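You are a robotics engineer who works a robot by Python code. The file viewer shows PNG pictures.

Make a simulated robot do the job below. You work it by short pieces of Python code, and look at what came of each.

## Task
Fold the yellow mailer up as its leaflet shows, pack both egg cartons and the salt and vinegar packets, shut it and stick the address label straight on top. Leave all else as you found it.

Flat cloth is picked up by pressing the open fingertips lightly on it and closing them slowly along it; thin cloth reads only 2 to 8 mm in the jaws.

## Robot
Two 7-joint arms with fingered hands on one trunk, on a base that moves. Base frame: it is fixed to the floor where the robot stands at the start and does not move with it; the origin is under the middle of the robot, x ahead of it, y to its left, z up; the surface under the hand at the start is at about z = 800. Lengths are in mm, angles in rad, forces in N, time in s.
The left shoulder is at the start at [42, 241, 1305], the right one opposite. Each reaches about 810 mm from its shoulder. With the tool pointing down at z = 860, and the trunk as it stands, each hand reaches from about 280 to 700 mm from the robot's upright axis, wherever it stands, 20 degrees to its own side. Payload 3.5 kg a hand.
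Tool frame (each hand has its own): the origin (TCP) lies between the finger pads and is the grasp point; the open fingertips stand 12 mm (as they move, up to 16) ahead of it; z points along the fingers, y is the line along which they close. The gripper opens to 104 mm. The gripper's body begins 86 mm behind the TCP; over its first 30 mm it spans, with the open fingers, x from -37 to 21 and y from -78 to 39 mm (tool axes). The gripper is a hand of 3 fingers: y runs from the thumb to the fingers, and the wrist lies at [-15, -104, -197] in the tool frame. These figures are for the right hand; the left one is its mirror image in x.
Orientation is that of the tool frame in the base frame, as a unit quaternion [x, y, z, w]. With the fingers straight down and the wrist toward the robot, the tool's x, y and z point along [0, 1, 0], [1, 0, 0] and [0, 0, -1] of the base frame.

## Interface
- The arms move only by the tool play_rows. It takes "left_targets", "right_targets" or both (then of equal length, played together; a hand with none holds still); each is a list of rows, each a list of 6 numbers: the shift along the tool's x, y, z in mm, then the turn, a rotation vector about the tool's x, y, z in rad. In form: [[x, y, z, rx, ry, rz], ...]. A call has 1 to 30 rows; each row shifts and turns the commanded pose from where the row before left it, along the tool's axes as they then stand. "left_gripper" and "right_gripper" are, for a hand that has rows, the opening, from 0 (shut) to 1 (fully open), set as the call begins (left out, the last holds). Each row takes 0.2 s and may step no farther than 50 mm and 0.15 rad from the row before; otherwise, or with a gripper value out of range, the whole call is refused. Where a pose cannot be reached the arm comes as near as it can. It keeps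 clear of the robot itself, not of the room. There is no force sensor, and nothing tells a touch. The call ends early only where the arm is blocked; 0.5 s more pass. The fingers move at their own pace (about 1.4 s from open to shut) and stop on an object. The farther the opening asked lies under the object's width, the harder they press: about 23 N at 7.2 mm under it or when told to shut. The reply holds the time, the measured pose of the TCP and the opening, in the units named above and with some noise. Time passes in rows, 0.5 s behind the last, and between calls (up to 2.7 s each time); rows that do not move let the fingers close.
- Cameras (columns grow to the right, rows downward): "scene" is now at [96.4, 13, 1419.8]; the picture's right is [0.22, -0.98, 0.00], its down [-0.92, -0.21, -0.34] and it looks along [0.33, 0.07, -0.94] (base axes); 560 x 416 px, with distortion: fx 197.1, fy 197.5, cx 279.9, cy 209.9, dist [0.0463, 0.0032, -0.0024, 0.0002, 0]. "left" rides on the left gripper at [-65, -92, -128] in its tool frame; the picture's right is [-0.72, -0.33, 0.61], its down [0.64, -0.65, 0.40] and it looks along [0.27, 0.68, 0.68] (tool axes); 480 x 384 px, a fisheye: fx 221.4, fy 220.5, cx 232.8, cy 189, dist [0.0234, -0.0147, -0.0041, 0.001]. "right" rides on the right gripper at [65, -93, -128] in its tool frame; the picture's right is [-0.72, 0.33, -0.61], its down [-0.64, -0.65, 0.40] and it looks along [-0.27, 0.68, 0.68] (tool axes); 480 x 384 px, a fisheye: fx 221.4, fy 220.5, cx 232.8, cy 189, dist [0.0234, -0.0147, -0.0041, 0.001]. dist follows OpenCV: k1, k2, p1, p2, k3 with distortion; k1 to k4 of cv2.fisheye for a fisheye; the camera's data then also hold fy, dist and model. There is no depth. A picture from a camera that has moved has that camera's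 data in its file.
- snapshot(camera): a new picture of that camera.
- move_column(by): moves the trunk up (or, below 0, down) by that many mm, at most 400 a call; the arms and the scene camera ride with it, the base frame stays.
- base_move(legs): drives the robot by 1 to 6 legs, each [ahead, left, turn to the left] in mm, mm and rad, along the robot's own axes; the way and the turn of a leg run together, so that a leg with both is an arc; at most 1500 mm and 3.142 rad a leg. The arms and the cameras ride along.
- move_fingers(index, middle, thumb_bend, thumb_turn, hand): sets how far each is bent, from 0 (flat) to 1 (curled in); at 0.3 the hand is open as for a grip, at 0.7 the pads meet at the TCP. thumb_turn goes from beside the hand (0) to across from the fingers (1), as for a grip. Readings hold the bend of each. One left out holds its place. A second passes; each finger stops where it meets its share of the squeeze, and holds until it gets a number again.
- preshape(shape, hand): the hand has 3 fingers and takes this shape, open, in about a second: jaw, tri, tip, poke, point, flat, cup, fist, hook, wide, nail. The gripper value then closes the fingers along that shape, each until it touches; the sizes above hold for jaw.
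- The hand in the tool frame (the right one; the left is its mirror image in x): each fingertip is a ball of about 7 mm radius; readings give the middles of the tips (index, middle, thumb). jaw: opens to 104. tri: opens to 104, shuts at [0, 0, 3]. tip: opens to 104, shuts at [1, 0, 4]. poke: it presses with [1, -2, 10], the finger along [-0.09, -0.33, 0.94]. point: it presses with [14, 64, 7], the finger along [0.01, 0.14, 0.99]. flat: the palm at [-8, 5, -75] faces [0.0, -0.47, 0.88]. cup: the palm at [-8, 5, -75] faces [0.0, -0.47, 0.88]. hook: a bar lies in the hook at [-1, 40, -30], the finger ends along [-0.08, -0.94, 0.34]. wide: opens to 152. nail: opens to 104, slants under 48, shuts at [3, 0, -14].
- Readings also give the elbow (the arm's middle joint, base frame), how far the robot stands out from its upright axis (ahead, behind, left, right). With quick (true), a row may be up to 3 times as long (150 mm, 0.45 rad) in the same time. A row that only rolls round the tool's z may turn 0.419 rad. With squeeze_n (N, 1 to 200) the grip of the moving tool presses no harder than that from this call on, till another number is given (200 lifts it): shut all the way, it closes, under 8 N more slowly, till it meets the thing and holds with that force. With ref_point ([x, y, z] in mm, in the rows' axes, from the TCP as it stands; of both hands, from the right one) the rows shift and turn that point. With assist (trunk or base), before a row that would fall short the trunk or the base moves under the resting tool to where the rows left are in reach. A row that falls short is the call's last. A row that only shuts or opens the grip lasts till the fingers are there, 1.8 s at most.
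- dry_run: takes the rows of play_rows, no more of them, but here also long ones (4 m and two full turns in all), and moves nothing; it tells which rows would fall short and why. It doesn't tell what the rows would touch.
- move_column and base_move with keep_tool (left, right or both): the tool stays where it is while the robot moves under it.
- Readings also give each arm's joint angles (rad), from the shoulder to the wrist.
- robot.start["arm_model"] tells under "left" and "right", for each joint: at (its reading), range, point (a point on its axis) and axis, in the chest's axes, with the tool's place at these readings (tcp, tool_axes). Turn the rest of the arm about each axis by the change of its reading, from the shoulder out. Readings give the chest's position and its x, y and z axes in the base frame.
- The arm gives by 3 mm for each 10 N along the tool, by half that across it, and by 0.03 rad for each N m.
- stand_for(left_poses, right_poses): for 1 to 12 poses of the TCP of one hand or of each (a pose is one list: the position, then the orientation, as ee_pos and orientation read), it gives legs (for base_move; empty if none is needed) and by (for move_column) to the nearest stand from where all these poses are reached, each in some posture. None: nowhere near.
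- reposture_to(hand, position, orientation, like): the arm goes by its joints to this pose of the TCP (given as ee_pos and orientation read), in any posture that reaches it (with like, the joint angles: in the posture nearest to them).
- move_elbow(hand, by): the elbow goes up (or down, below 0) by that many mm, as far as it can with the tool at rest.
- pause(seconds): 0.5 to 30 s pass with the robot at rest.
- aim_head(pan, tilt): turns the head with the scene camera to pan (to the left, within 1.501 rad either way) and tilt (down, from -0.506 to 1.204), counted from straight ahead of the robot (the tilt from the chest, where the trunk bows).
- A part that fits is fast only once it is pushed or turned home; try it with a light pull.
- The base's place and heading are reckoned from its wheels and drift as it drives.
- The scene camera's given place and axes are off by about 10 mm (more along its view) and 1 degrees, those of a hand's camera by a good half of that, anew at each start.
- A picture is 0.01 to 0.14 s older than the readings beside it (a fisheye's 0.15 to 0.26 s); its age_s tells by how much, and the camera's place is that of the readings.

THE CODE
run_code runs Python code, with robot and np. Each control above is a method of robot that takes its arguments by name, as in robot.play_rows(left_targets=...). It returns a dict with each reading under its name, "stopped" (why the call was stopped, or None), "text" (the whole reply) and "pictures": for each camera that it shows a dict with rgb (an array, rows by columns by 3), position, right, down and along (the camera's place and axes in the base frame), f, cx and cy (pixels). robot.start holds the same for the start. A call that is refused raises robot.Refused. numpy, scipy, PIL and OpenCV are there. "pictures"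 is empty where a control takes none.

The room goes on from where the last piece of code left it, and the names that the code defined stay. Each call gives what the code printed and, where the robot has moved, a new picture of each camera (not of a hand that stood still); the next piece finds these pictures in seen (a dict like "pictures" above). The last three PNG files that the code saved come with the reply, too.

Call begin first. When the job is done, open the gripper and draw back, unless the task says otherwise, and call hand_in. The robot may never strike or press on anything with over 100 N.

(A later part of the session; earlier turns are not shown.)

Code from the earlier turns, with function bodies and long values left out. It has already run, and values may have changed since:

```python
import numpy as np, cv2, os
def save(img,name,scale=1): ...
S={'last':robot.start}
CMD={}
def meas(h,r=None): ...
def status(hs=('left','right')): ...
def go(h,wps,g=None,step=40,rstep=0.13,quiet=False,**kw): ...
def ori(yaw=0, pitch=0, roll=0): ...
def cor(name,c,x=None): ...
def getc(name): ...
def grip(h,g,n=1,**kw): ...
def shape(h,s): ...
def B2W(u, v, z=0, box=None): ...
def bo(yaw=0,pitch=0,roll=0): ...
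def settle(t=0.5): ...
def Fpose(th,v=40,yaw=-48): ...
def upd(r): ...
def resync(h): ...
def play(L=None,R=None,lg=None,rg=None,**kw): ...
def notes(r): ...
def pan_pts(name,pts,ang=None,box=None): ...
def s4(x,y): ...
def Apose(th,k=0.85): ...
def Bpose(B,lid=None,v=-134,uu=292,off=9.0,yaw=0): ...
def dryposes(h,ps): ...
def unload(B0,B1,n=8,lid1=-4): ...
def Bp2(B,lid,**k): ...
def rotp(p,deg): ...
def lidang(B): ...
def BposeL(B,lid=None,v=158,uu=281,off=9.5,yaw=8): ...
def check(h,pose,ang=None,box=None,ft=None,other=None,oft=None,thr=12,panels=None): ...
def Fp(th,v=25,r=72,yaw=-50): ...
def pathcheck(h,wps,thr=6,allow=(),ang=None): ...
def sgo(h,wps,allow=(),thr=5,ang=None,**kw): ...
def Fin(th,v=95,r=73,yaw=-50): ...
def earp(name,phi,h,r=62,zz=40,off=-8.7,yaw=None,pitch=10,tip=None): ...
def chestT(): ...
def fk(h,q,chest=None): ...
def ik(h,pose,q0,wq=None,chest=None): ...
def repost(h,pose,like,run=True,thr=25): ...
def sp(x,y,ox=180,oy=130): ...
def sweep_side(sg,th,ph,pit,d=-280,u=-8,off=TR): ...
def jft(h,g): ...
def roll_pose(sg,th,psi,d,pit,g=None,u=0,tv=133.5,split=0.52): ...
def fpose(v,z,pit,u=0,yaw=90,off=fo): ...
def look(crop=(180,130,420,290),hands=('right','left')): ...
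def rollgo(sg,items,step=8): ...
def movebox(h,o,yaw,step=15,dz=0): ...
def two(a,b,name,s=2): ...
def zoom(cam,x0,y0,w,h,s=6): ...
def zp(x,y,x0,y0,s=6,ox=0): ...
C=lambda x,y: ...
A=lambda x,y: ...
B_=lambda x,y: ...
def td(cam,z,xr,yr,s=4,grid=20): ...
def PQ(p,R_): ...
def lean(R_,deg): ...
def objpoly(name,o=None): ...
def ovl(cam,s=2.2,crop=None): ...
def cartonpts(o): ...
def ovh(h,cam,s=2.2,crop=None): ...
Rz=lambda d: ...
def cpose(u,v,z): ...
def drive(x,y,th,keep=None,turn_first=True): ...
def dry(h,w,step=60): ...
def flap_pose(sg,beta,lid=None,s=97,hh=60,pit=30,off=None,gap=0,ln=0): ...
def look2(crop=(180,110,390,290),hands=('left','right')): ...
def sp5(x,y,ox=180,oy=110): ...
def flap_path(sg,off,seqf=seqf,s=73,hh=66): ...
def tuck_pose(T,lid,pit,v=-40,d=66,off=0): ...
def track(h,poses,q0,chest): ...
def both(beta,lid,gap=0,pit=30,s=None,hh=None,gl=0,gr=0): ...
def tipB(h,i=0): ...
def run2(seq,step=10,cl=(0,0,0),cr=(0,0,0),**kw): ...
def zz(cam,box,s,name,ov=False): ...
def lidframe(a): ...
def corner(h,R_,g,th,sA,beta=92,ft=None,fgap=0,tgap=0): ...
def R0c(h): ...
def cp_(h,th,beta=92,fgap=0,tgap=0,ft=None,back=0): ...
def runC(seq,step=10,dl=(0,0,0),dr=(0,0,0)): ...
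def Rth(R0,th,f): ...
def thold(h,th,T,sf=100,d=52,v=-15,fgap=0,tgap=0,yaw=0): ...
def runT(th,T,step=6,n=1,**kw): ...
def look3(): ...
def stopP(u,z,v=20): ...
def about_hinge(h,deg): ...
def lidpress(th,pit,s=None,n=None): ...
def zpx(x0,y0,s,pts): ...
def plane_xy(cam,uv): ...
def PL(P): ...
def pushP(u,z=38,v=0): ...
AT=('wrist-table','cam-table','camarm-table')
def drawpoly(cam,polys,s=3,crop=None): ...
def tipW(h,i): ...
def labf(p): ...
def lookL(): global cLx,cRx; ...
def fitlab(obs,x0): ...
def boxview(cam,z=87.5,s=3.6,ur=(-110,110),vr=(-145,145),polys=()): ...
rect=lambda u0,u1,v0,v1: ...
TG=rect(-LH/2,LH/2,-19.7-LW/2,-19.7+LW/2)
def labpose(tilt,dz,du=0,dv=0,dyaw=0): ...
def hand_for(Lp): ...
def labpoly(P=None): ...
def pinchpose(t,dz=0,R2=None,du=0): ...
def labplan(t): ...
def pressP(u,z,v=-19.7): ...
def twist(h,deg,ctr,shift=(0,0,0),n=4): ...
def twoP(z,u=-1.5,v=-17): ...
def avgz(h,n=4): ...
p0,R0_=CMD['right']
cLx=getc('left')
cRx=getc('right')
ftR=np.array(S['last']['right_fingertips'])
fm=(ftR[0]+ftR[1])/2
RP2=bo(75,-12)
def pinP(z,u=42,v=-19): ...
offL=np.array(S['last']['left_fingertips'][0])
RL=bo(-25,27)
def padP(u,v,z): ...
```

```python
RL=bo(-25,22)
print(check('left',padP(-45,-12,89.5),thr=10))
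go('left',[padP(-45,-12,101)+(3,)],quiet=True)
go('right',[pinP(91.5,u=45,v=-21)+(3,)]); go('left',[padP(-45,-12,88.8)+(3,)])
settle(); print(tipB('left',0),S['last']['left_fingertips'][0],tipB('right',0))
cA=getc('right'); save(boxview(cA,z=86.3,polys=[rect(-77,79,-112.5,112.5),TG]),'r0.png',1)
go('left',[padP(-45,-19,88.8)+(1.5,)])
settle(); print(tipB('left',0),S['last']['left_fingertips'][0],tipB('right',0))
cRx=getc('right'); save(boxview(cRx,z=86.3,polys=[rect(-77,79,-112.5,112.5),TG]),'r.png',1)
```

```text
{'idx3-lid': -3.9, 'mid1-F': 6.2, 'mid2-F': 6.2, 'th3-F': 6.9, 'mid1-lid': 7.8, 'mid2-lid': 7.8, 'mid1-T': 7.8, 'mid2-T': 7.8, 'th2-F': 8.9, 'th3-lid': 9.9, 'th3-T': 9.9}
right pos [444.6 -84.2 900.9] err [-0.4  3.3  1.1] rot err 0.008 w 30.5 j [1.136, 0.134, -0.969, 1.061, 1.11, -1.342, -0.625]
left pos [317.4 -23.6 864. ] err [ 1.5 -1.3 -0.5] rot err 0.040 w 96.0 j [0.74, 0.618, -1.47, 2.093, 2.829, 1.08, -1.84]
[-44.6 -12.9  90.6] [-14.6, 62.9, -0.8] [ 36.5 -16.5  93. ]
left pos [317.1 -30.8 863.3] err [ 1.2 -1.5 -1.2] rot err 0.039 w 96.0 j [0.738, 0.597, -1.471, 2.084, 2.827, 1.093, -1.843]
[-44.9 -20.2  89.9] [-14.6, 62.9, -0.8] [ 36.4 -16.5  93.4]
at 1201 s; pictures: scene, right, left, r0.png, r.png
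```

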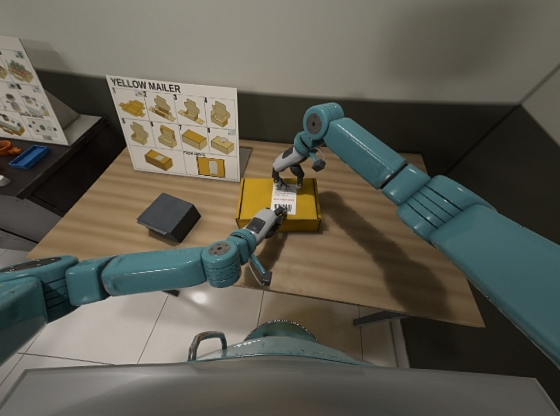

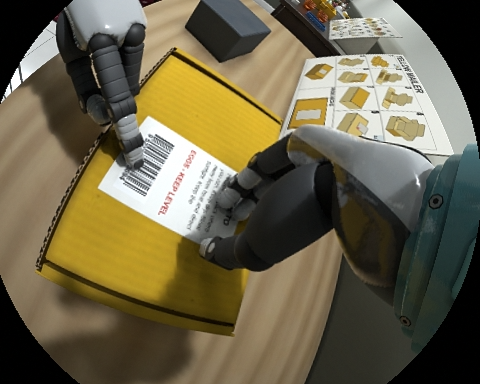

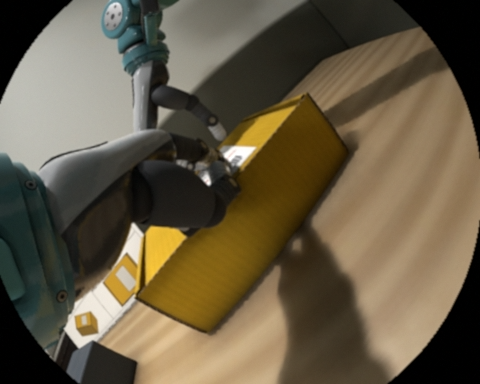

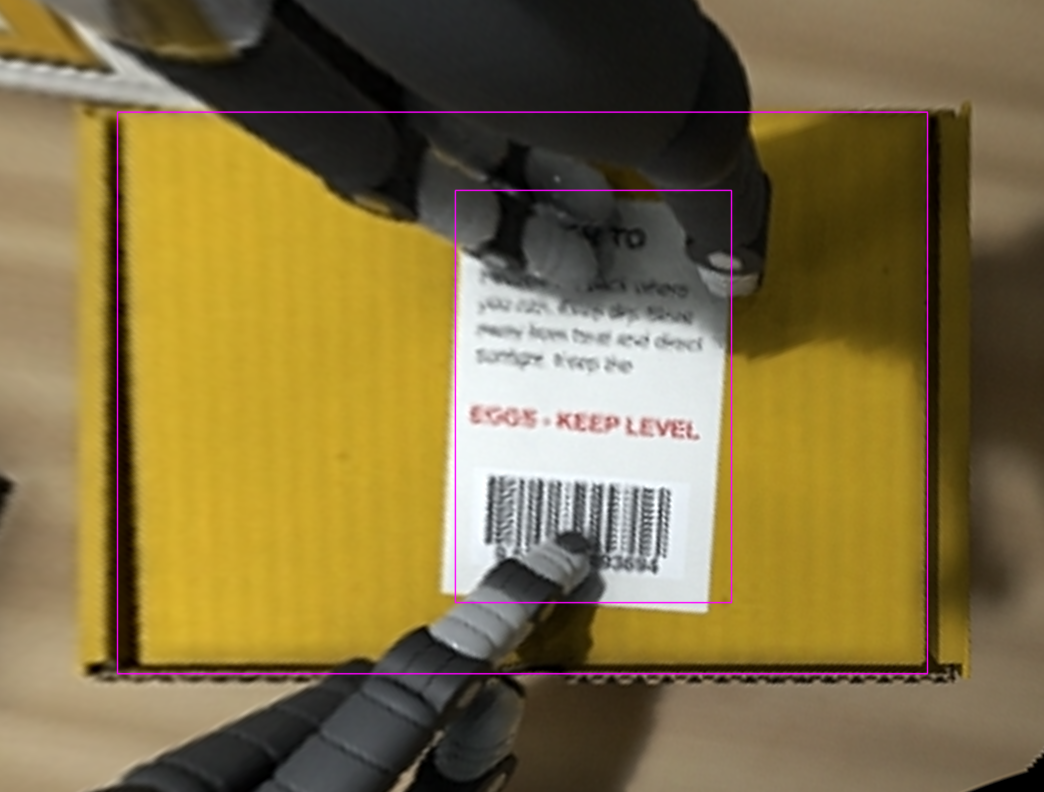

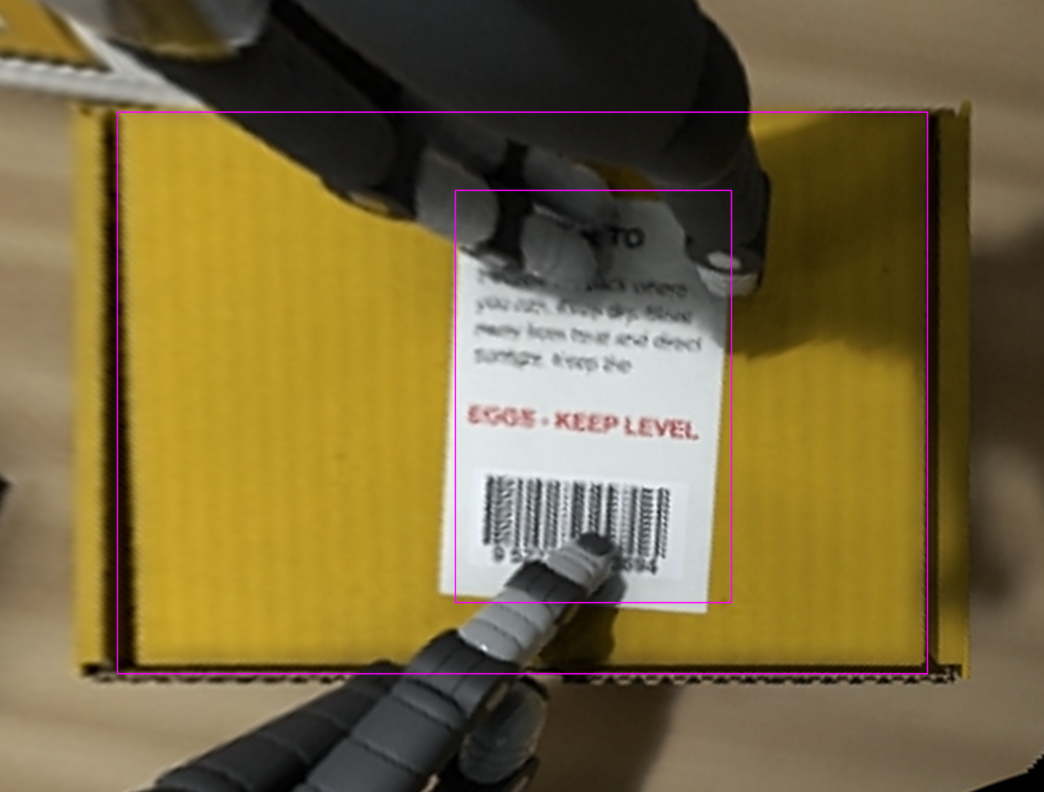

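```python
go('left',[padP(-45,-12,88.8)+(3,)],quiet=True)
for z in (87,85.5,84):
    go('left',[padP(-45,-12,z)+(2,)],quiet=True); settle()
    f=np.array(S['last']['left_fingertips'][0]); print(z,tipB('left',0),f,meas('left')[0]-CMD['left'][0],S['last']['left_bend'])
    if np.linalg.norm(f-offL)>1.5: break
cA=getc('right'); save(zoom(cA,70,90,130,130,8),'r.png',1)
```

```text
87 [-44.2 -12.4  88.1] [-14.7  63.2   0.6] [ 1.1 -0.3 -0.2] [0.29, 1.0, 0.99, 0.88]
85.5 [-45.1 -12.9  87.5] [-14.5  62.8  -0.5] [ 0.8 -1.5 -0.3] [0.28, 1.0, 0.99, 0.88]
84 [-44.1 -13.2  87.1] [-14.3  63.5  -0.1] [ 1.  -1.6  0.9] [0.29, 1.0, 0.99, 0.88]
at 1205 s; pictures: scene, left, r.png
```

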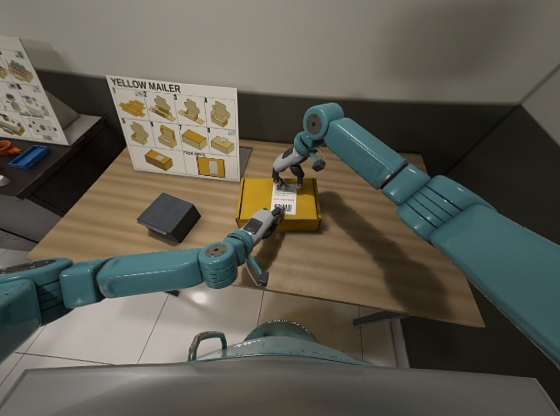

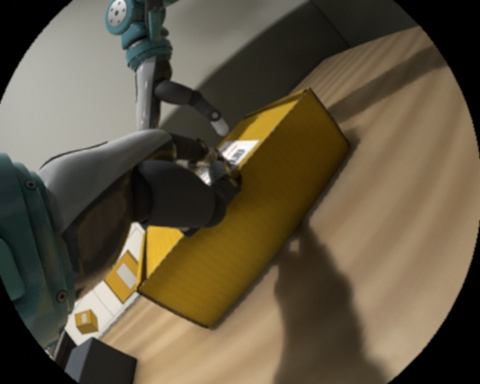

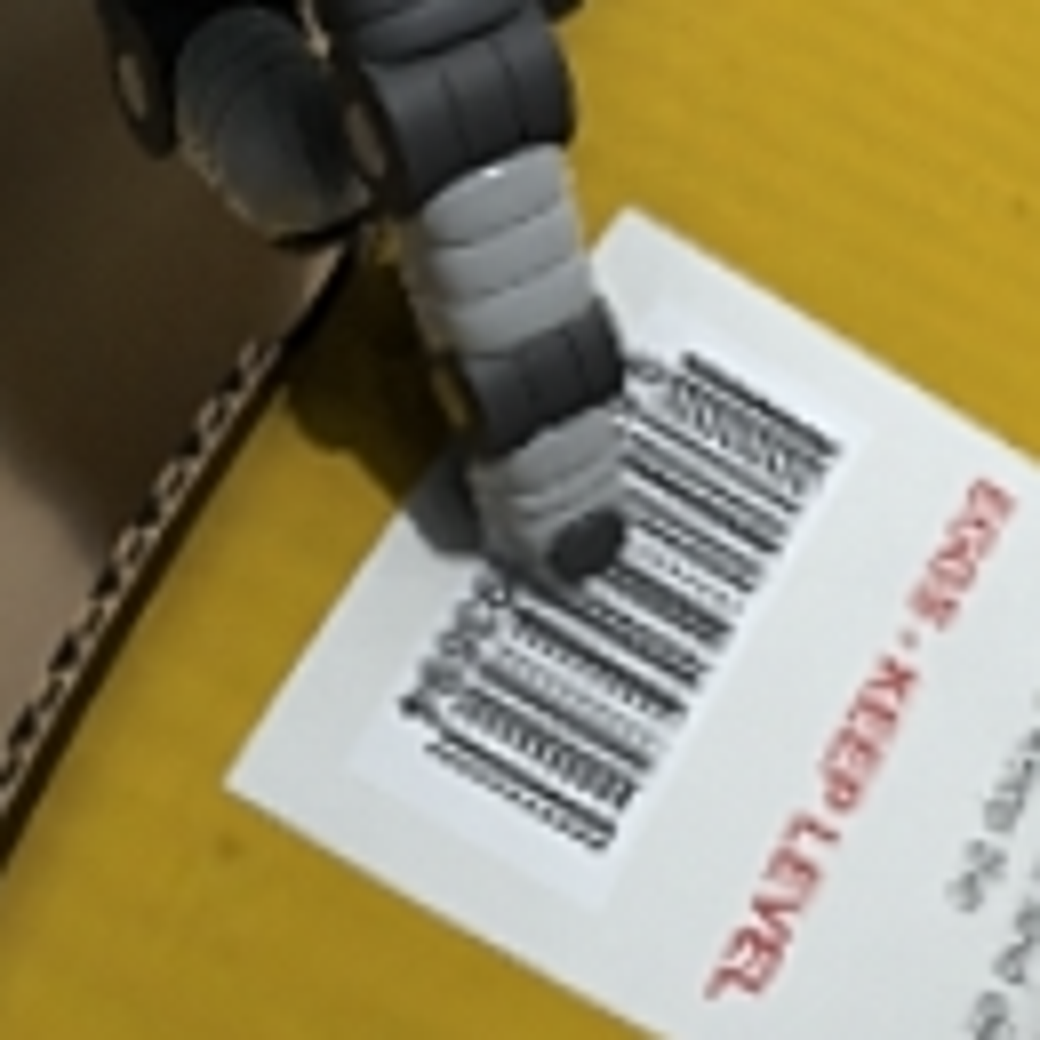

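```python
go('right',[pinP(90,u=45,v=-21)+(3,)]); settle()
cA=getc('right'); save(boxview(cA,z=84,polys=[rect(-77,79,-112.5,112.5),TG]),'r0.png',1)
go('left',[padP(-45,-20,84)+(1.5,)])
settle(); print(tipB('left',0),S['last']['left_fingertips'][0],tipB('right',0))
cRx=getc('right'); save(boxview(cRx,z=84,polys=[rect(-77,79,-112.5,112.5),TG]),'r.png',1)
```

```text
right pos [443.1 -84.7 902.7] err [-1.9  2.8  4.4] rot err 0.003 w 30.4 j [1.136, 0.134, -0.97, 1.065, 1.105, -1.342, -0.621]
left pos [318.1 -30.7 861.4] err [ 2.2 -0.4  1.7] rot err 0.052 w 95.9 j [0.73, 0.595, -1.47, 2.072, 2.805, 1.084, -1.829]
[-44.8 -19.4  86.9] [-14.4, 61.9, -0.1] [ 34.6 -16.4  93.5]
at 1208 s; pictures: scene, left, r0.png, r.png
```

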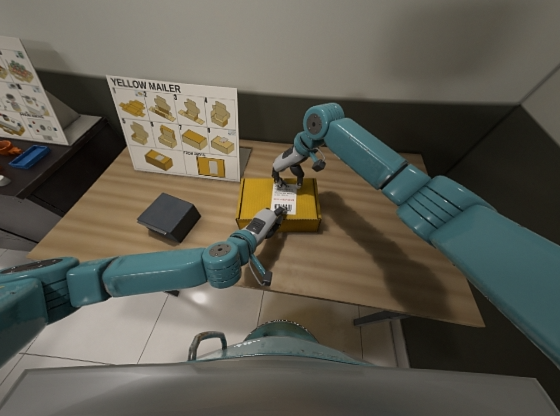

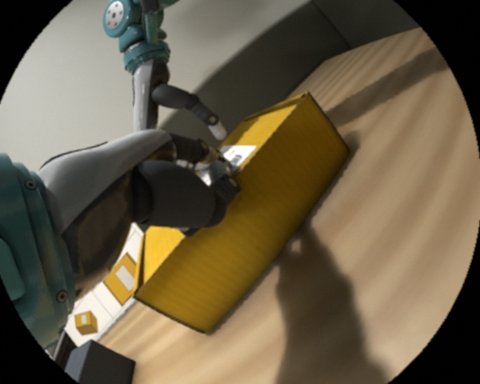

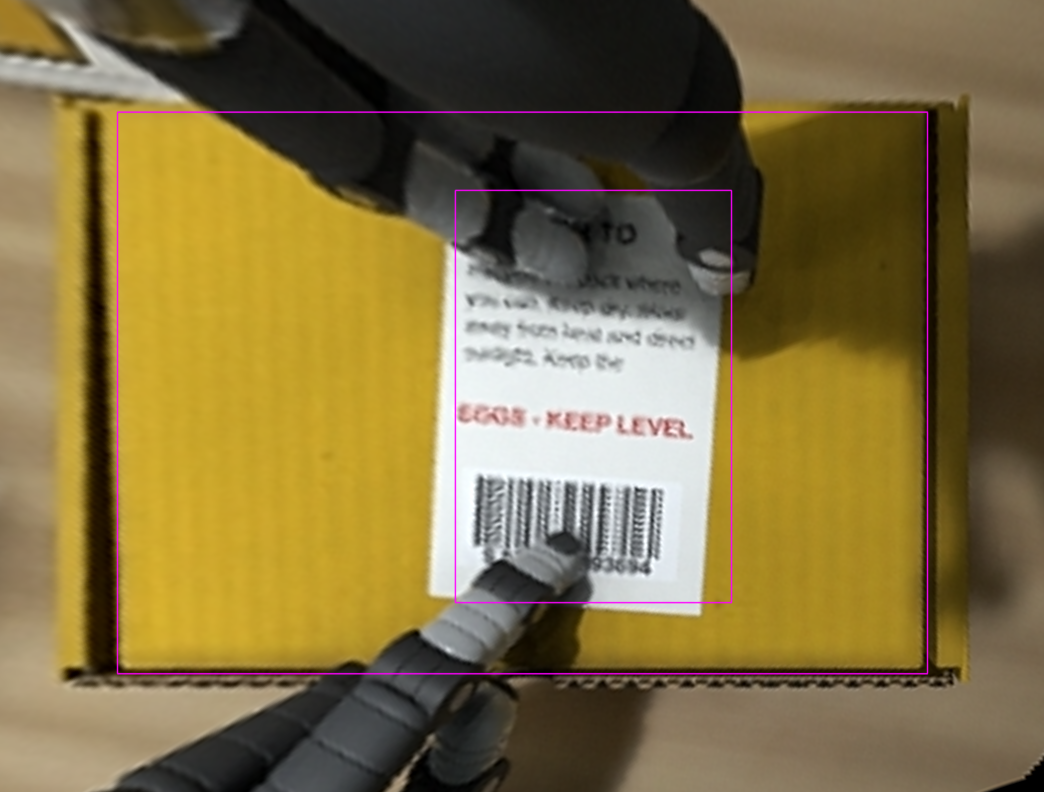

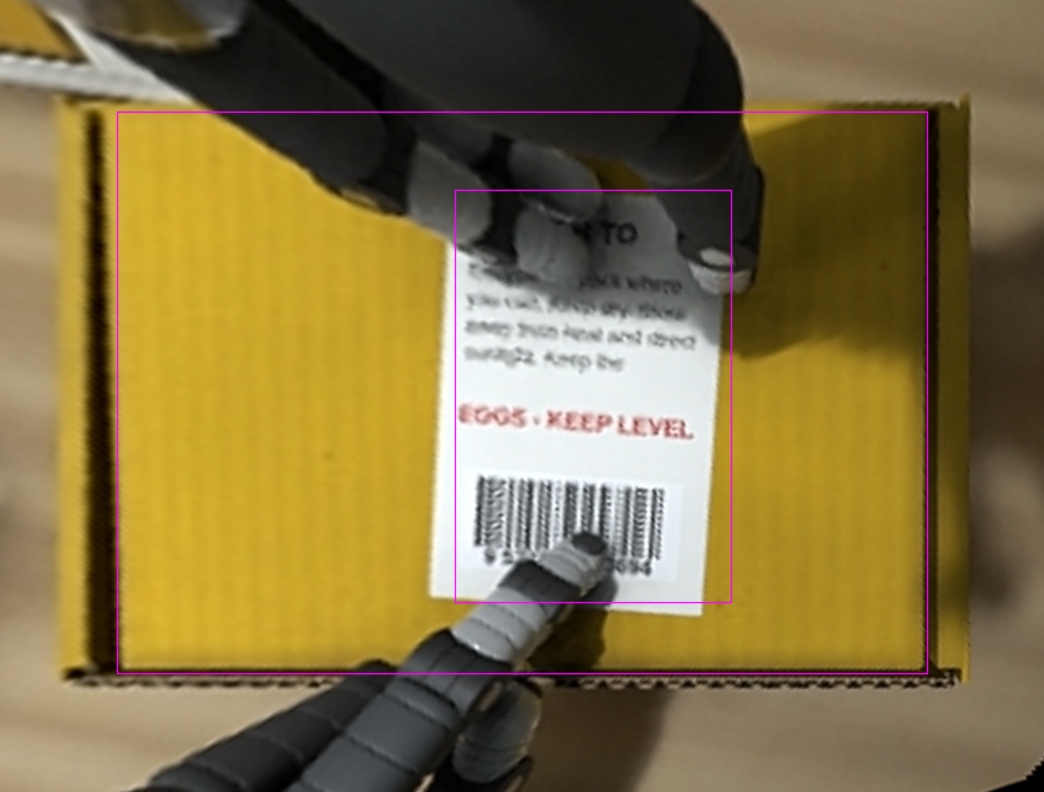

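```python
RL=bo(-25,27)
go('left',[padP(-45,-20,100)+(4,),padP(-45,-12,135),padP(-60,90,170),(np.array([310,170,990.]),ori(-15,40))])
go('right',[pinP(103,u=45,v=-21)+(4,)],quiet=True)
grip('right',0.36,n=2); ftR=np.array(S['last']['right_fingertips'])
dv_=ftR[0]-ftR[2]; RP=bo(90-np.degrees(np.arctan2(dv_[0],dv_[1]))-3.8,np.degrees(np.arctan2(dv_[2],dv_[1]))); mid_=(ftR[0]+ftR[2])/2
def lidz(u): return 86.6-(79-u)*0.036
for u in (30,2,-24,-48):
    v=-17-0.066*u-1.5
    go('right',[pressP(u,lidz(u)+15,v)+(20,)],quiet=True)
    go('right',[pressP(u,lidz(u)+7-4.0,v)+(3,)],quiet=True); upd(robot.pause(seconds=1.0))
    print(u,[tipB('right',i).round(1).tolist() for i in range(3)],meas('right')[0]-CMD['right'][0])
    go('right',[pressP(u,lidz(u)+15,v)+(5,)],quiet=True)
cRx=getc('right'); save(boxview(cRx,z=84.5,polys=[rect(-77,79,-112.5,112.5),TG]),'r.png',1)
```

```text
left pos [306.5 169.6 984.6] err [-3.5 -0.4 -5.4] rot err 0.037 w 96.1 j [0.564, 1.37, -1.293, 2.487, 2.361, 0.93, -1.328]
30 [[30.0, 8.6, 94.8], [47.0, 5.1, 95.7], [25.3, -44.6, 94.7]] [-1.6  3.   7.2]
2 [[2.3, 8.6, 92.5], [18.9, 5.8, 93.7], [-3.0, -43.4, 93.2]] [-1.7  2.   6.2]
-24 [[-23.9, 10.1, 90.8], [-8.0, 7.4, 90.9], [-28.5, -41.9, 91.2]] [-1.8  1.8  5.4]
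-48 [[-47.5, 11.0, 90.8], [-30.8, 7.9, 91.7], [-52.5, -41.3, 90.6]] [-1.4  1.2  6.4]
at 1229 s; pictures: scene, right, left, r.png
```

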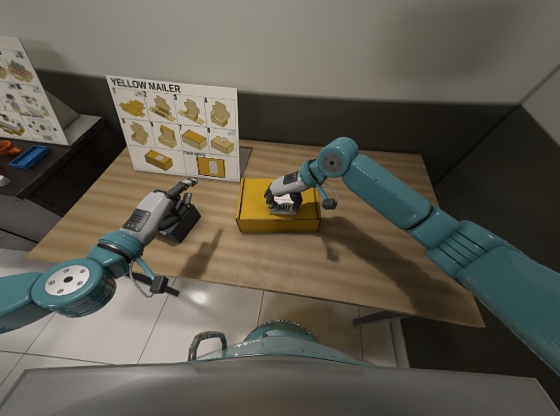

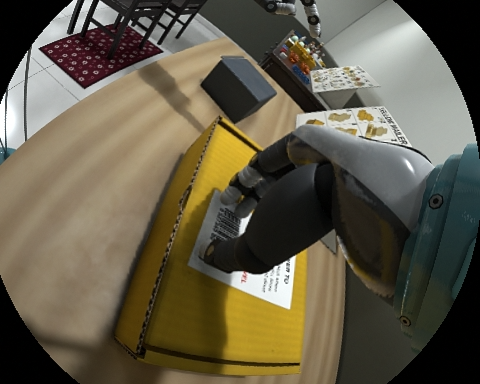

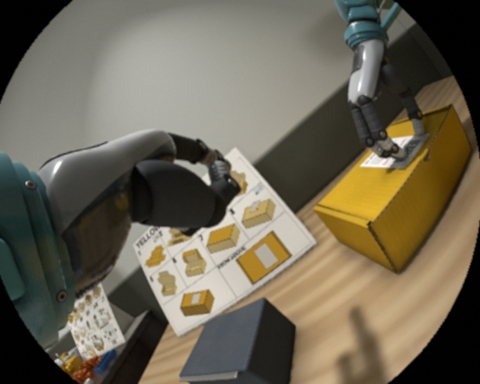

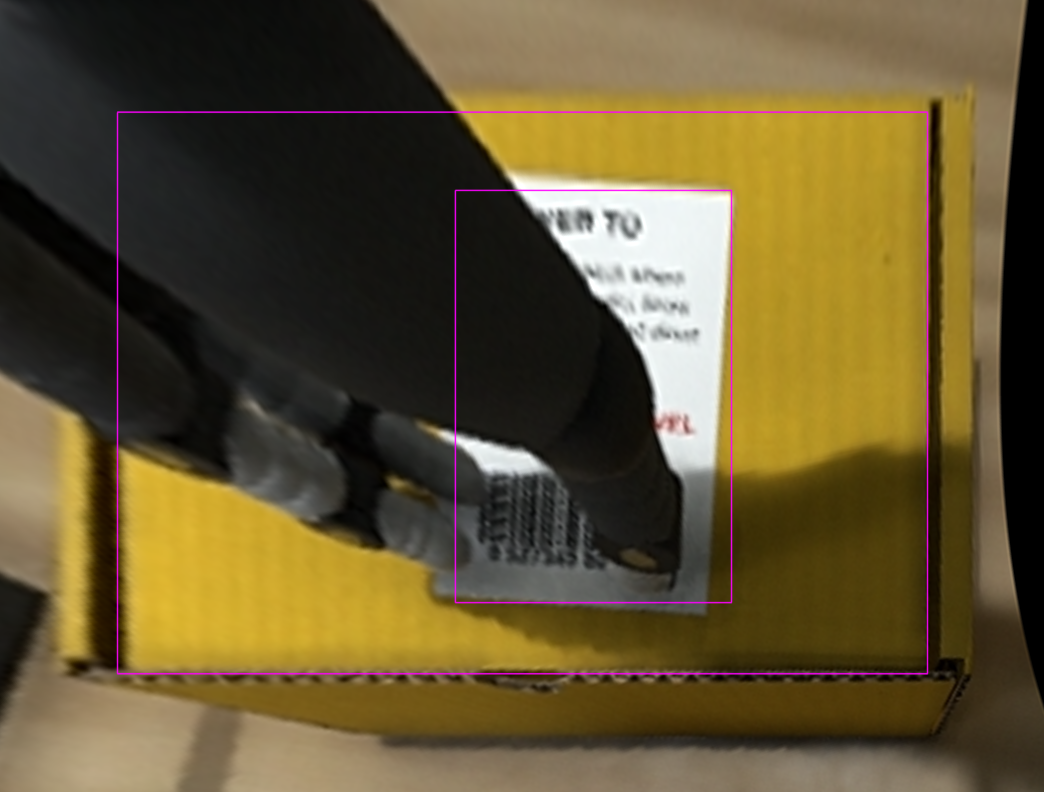

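```python
grip('right',0.04,n=3); ftR=np.array(S['last']['right_fingertips']); mid_=ftR.mean(0)
go('right',[pressP(0,102,-19)+(15,)],quiet=True)
go('right',[pressP(0,89.5,-19)+(3,)],quiet=True); upd(robot.pause(seconds=1.0)); print([tipB('right',i).round(1).tolist() for i in range(3)],meas('right')[0]-CMD['right'][0])
go('right',[pressP(0,105,-19)+(4,),pressP(0,150,-19)],quiet=True)
grip('right',0.6,n=2)
sgo('right',[(B2W(30,-110,165),bo(45,0)),(B2W(45,-150,160),bo(10,-5))])
settle(); cRx=getc('right'); cSx=getc('scene')
save(zoom(cRx,10,40,300,300,3),'r0.png',1)
save(boxview(cRx,z=85,polys=[TG]),'r.png',1); save(boxview(cSx,z=85,polys=[TG]),'s.png',1)
```

```text
[[-7.8, -8.8, 92.2], [8.5, -13.2, 91.7], [-6.0, -29.3, 93.7]] [-1.6  2.   3. ]
right pos [ 453.5 -194.7  959.9] err [-0.3  2.2 -0.1] rot err 0.007 w 63.6 j [0.972, 0.438, -0.794, 1.67, 0.607, -1.522, 0.593]
at 1241 s; pictures: scene, right, r0.png, r.png, s.png
```

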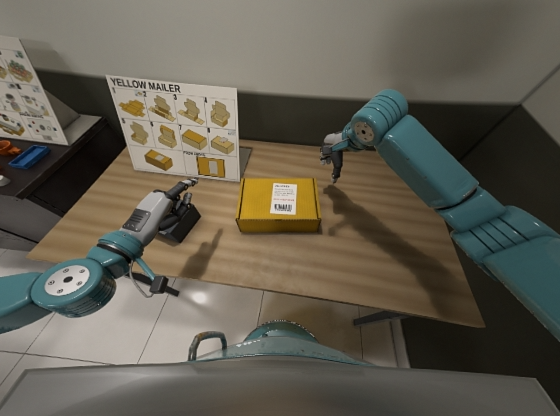

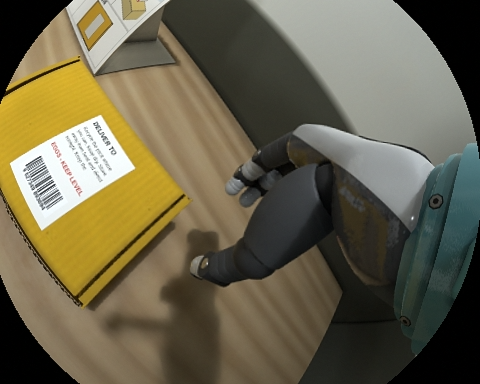

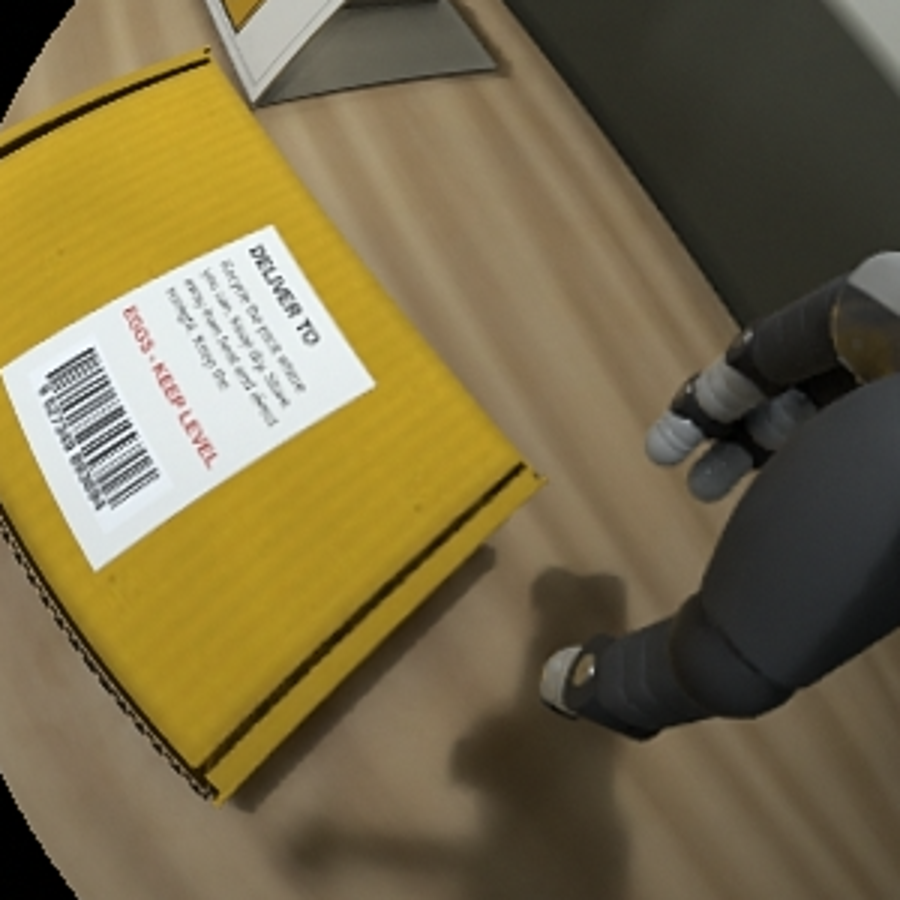

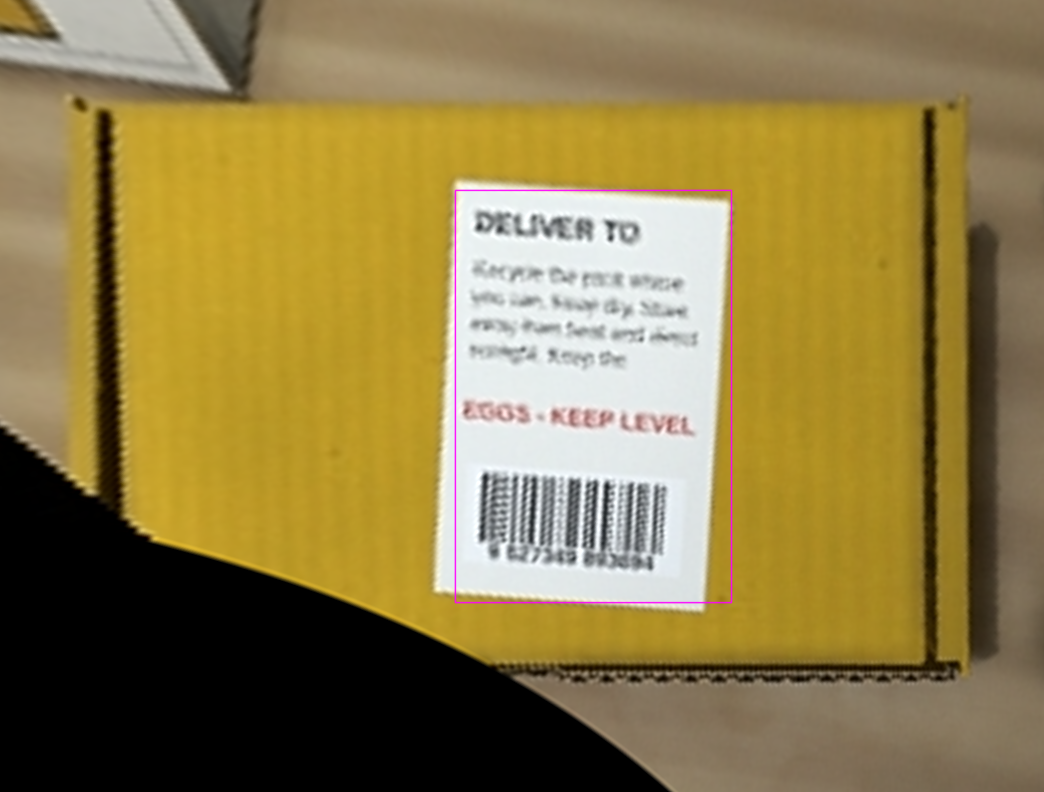

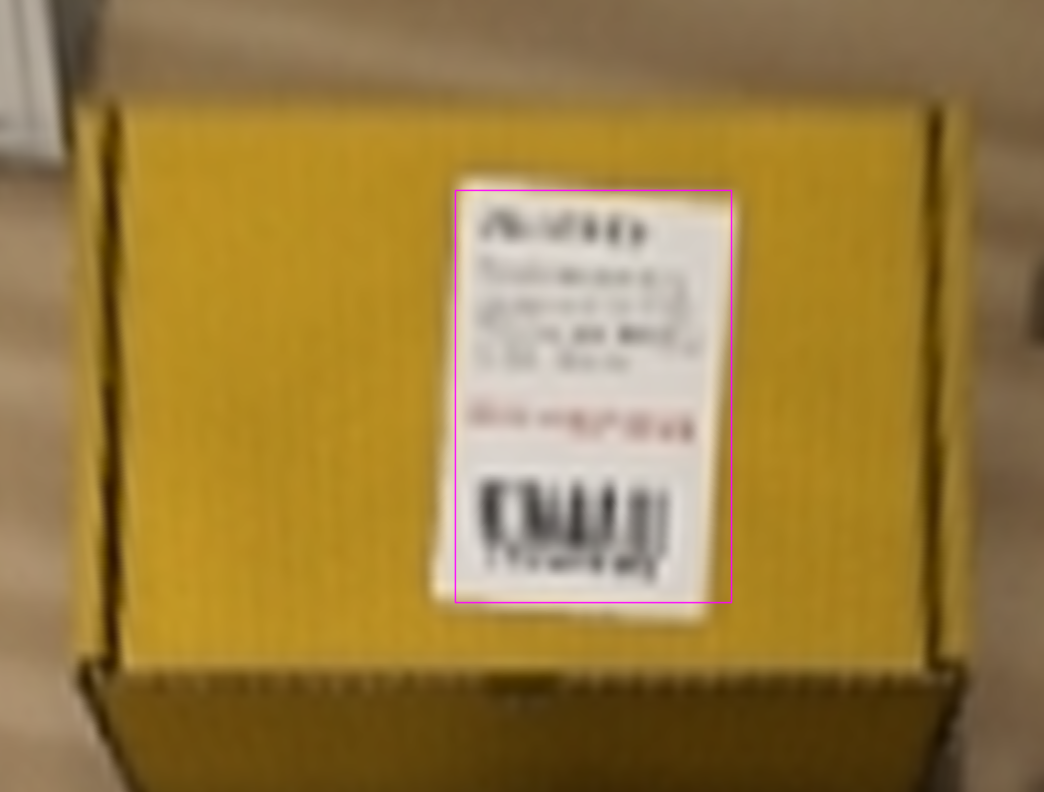

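```python
sgo('right',[(np.array([390,-270,1010.]),ori(10,5)),(np.array([330,-320,1010.]),ori(10,5))])
CMD['left']=meas('left')
sgo('left',[(np.array([330,240,1020.]),ori(-20,40)),(np.array([300,420,1020.]),ori(-15,40))],allow=AT)
shape('left','jaw'); shape('right','jaw')
play(L=[CMD['left']]*3,R=[CMD['right']]*3,lg=1.0,rg=1.0)
upd(robot.pause(seconds=15))
cSx=getc('scene'); c0=cor('scene',robot.start['pictures']['scene'])
a=td(c0,872,(100,760),(-400,560),s=1.05,grid=100); b=td(cSx,872,(100,760),(-400,560),s=1.05,grid=100)
save(a,'start.png',1); save(b,'now.png',1); save(zoom(cSx,215,155,130,100,8),'s.png',1); status()
```

```text
right pos [ 329.5 -317.5 1010.2] err [-0.5  2.5  0.2] rot err 0.009 w 63.7 j [0.531, 1.059, -0.419, 2.368, 0.782, -1.388, 0.726]
left pos [ 299.7  421.4 1021.6] err [-0.3  1.4  1.6] rot err 0.005 w 96.1 j [0.613, 1.941, -1.342, 1.986, 1.297, 0.635, 0.201]
left pos [ 299.5  421.1 1021.6] err [-0.5  1.1  1.6] rot err 0.007 w 103.6 j [0.614, 1.941, -1.344, 1.99, 1.304, 0.634, 0.194]
right pos [ 330.2 -316.7 1010.1] err [0.2 3.3 0.1] rot err 0.009 w 100.9 j [0.534, 1.056, -0.422, 2.367, 0.784, -1.391, 0.726]
at 1262 s; pictures: scene, right, left, start.png, now.png, s.png
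```

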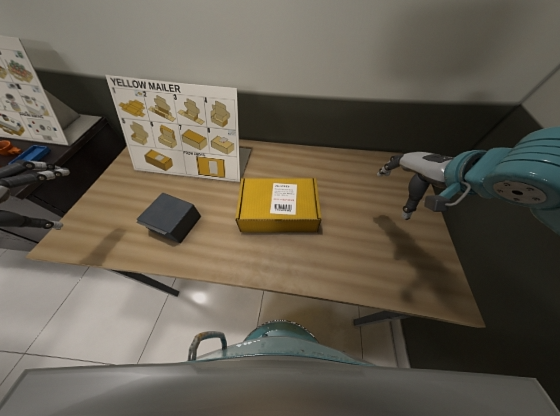

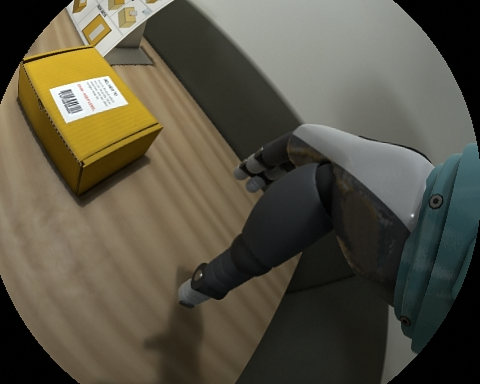

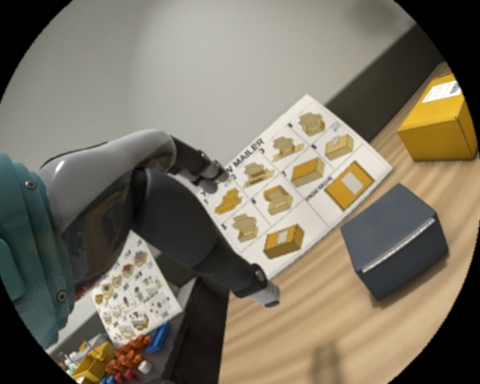

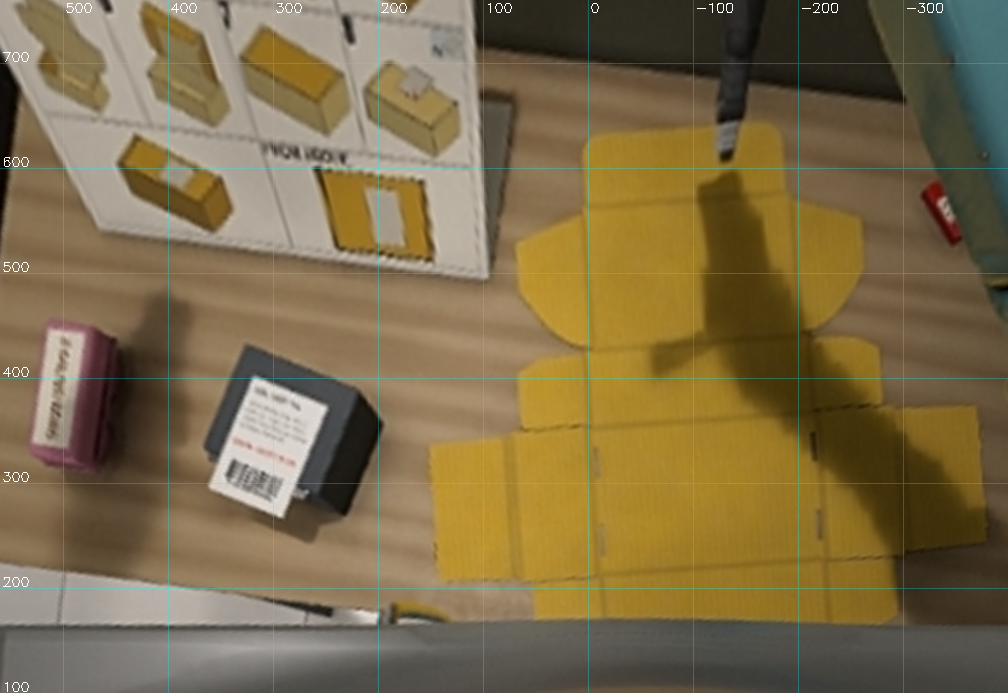

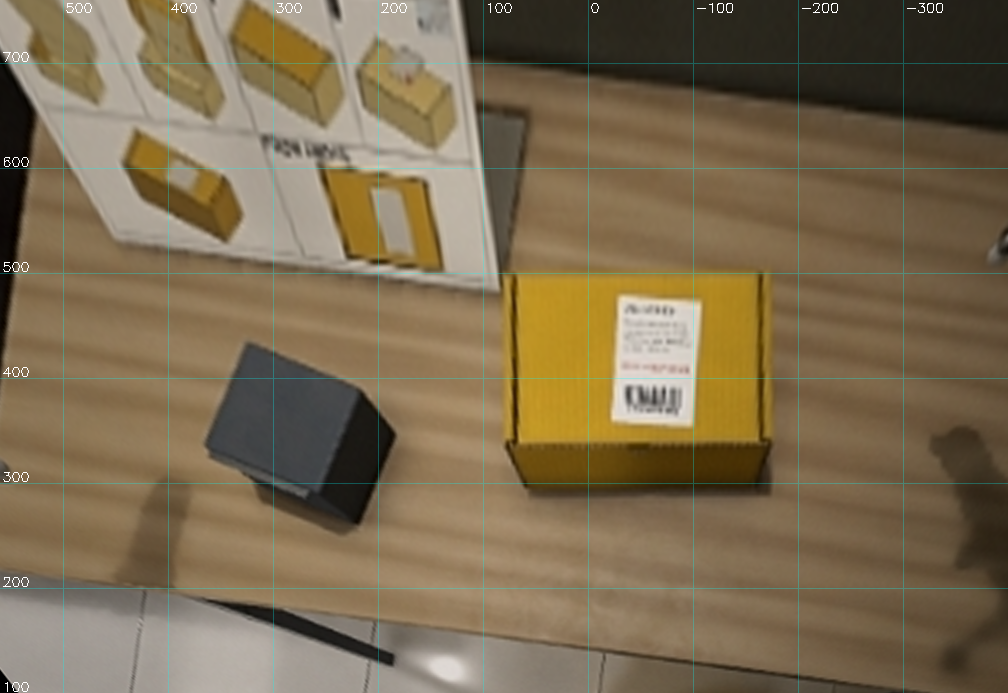

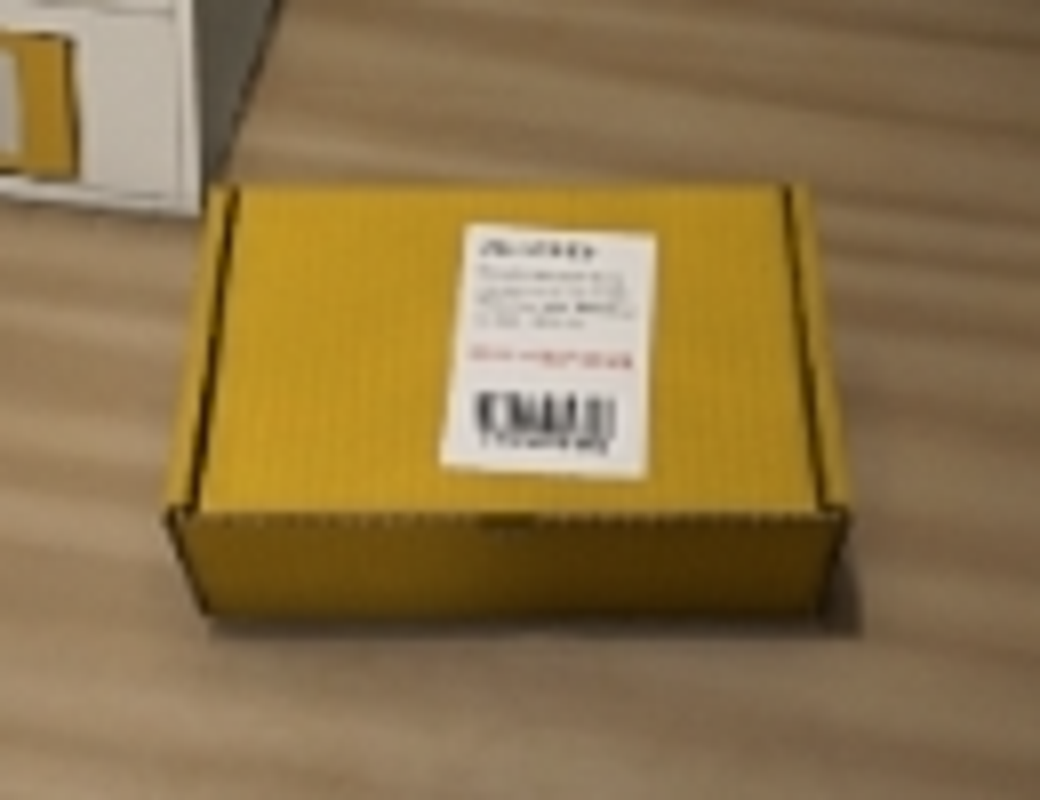

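```python
from PIL import Image
r = robot.snapshot(camera="scene")
p = r["pictures"]["scene"]
im = Image.fromarray(p["rgb"]).resize((1120,832), Image.LANCZOS)
im.save("final_scene.png")
print(r["text"][:1500])
```

```text
taken
at 1262 s; pictures: final_scene.png
```

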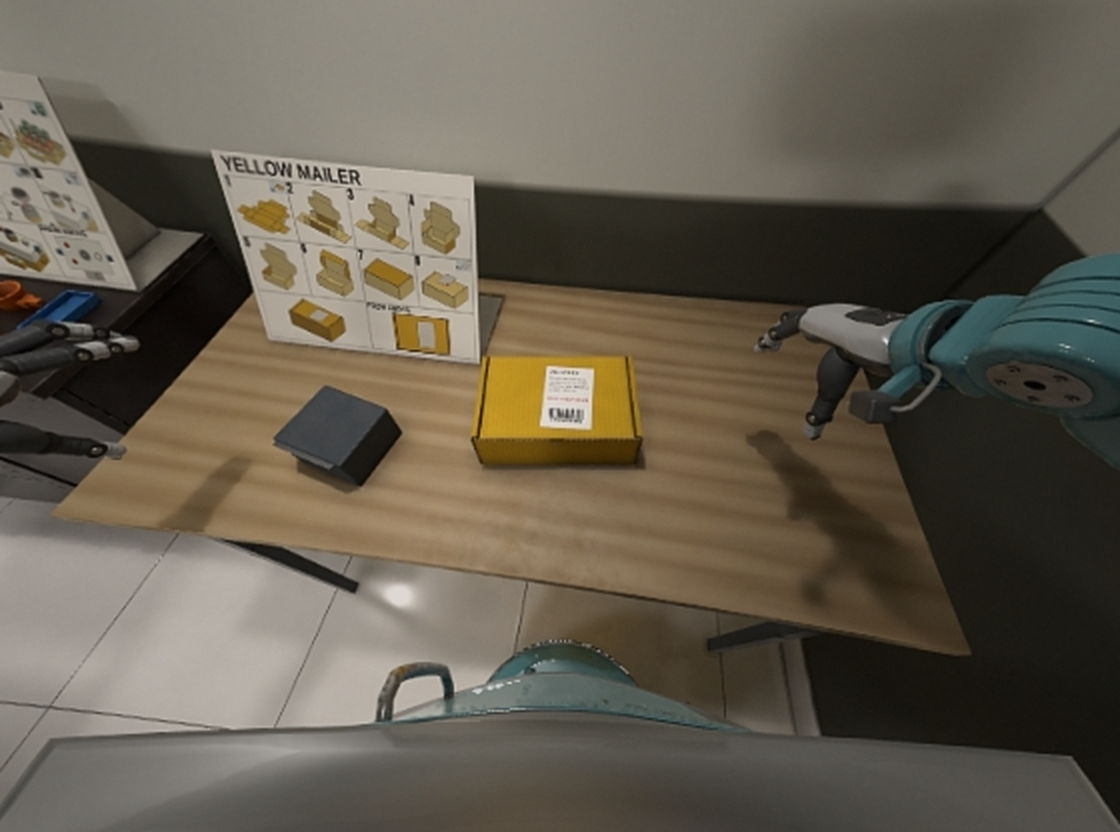

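Request:
hand_in()

```text
Handed in.
```

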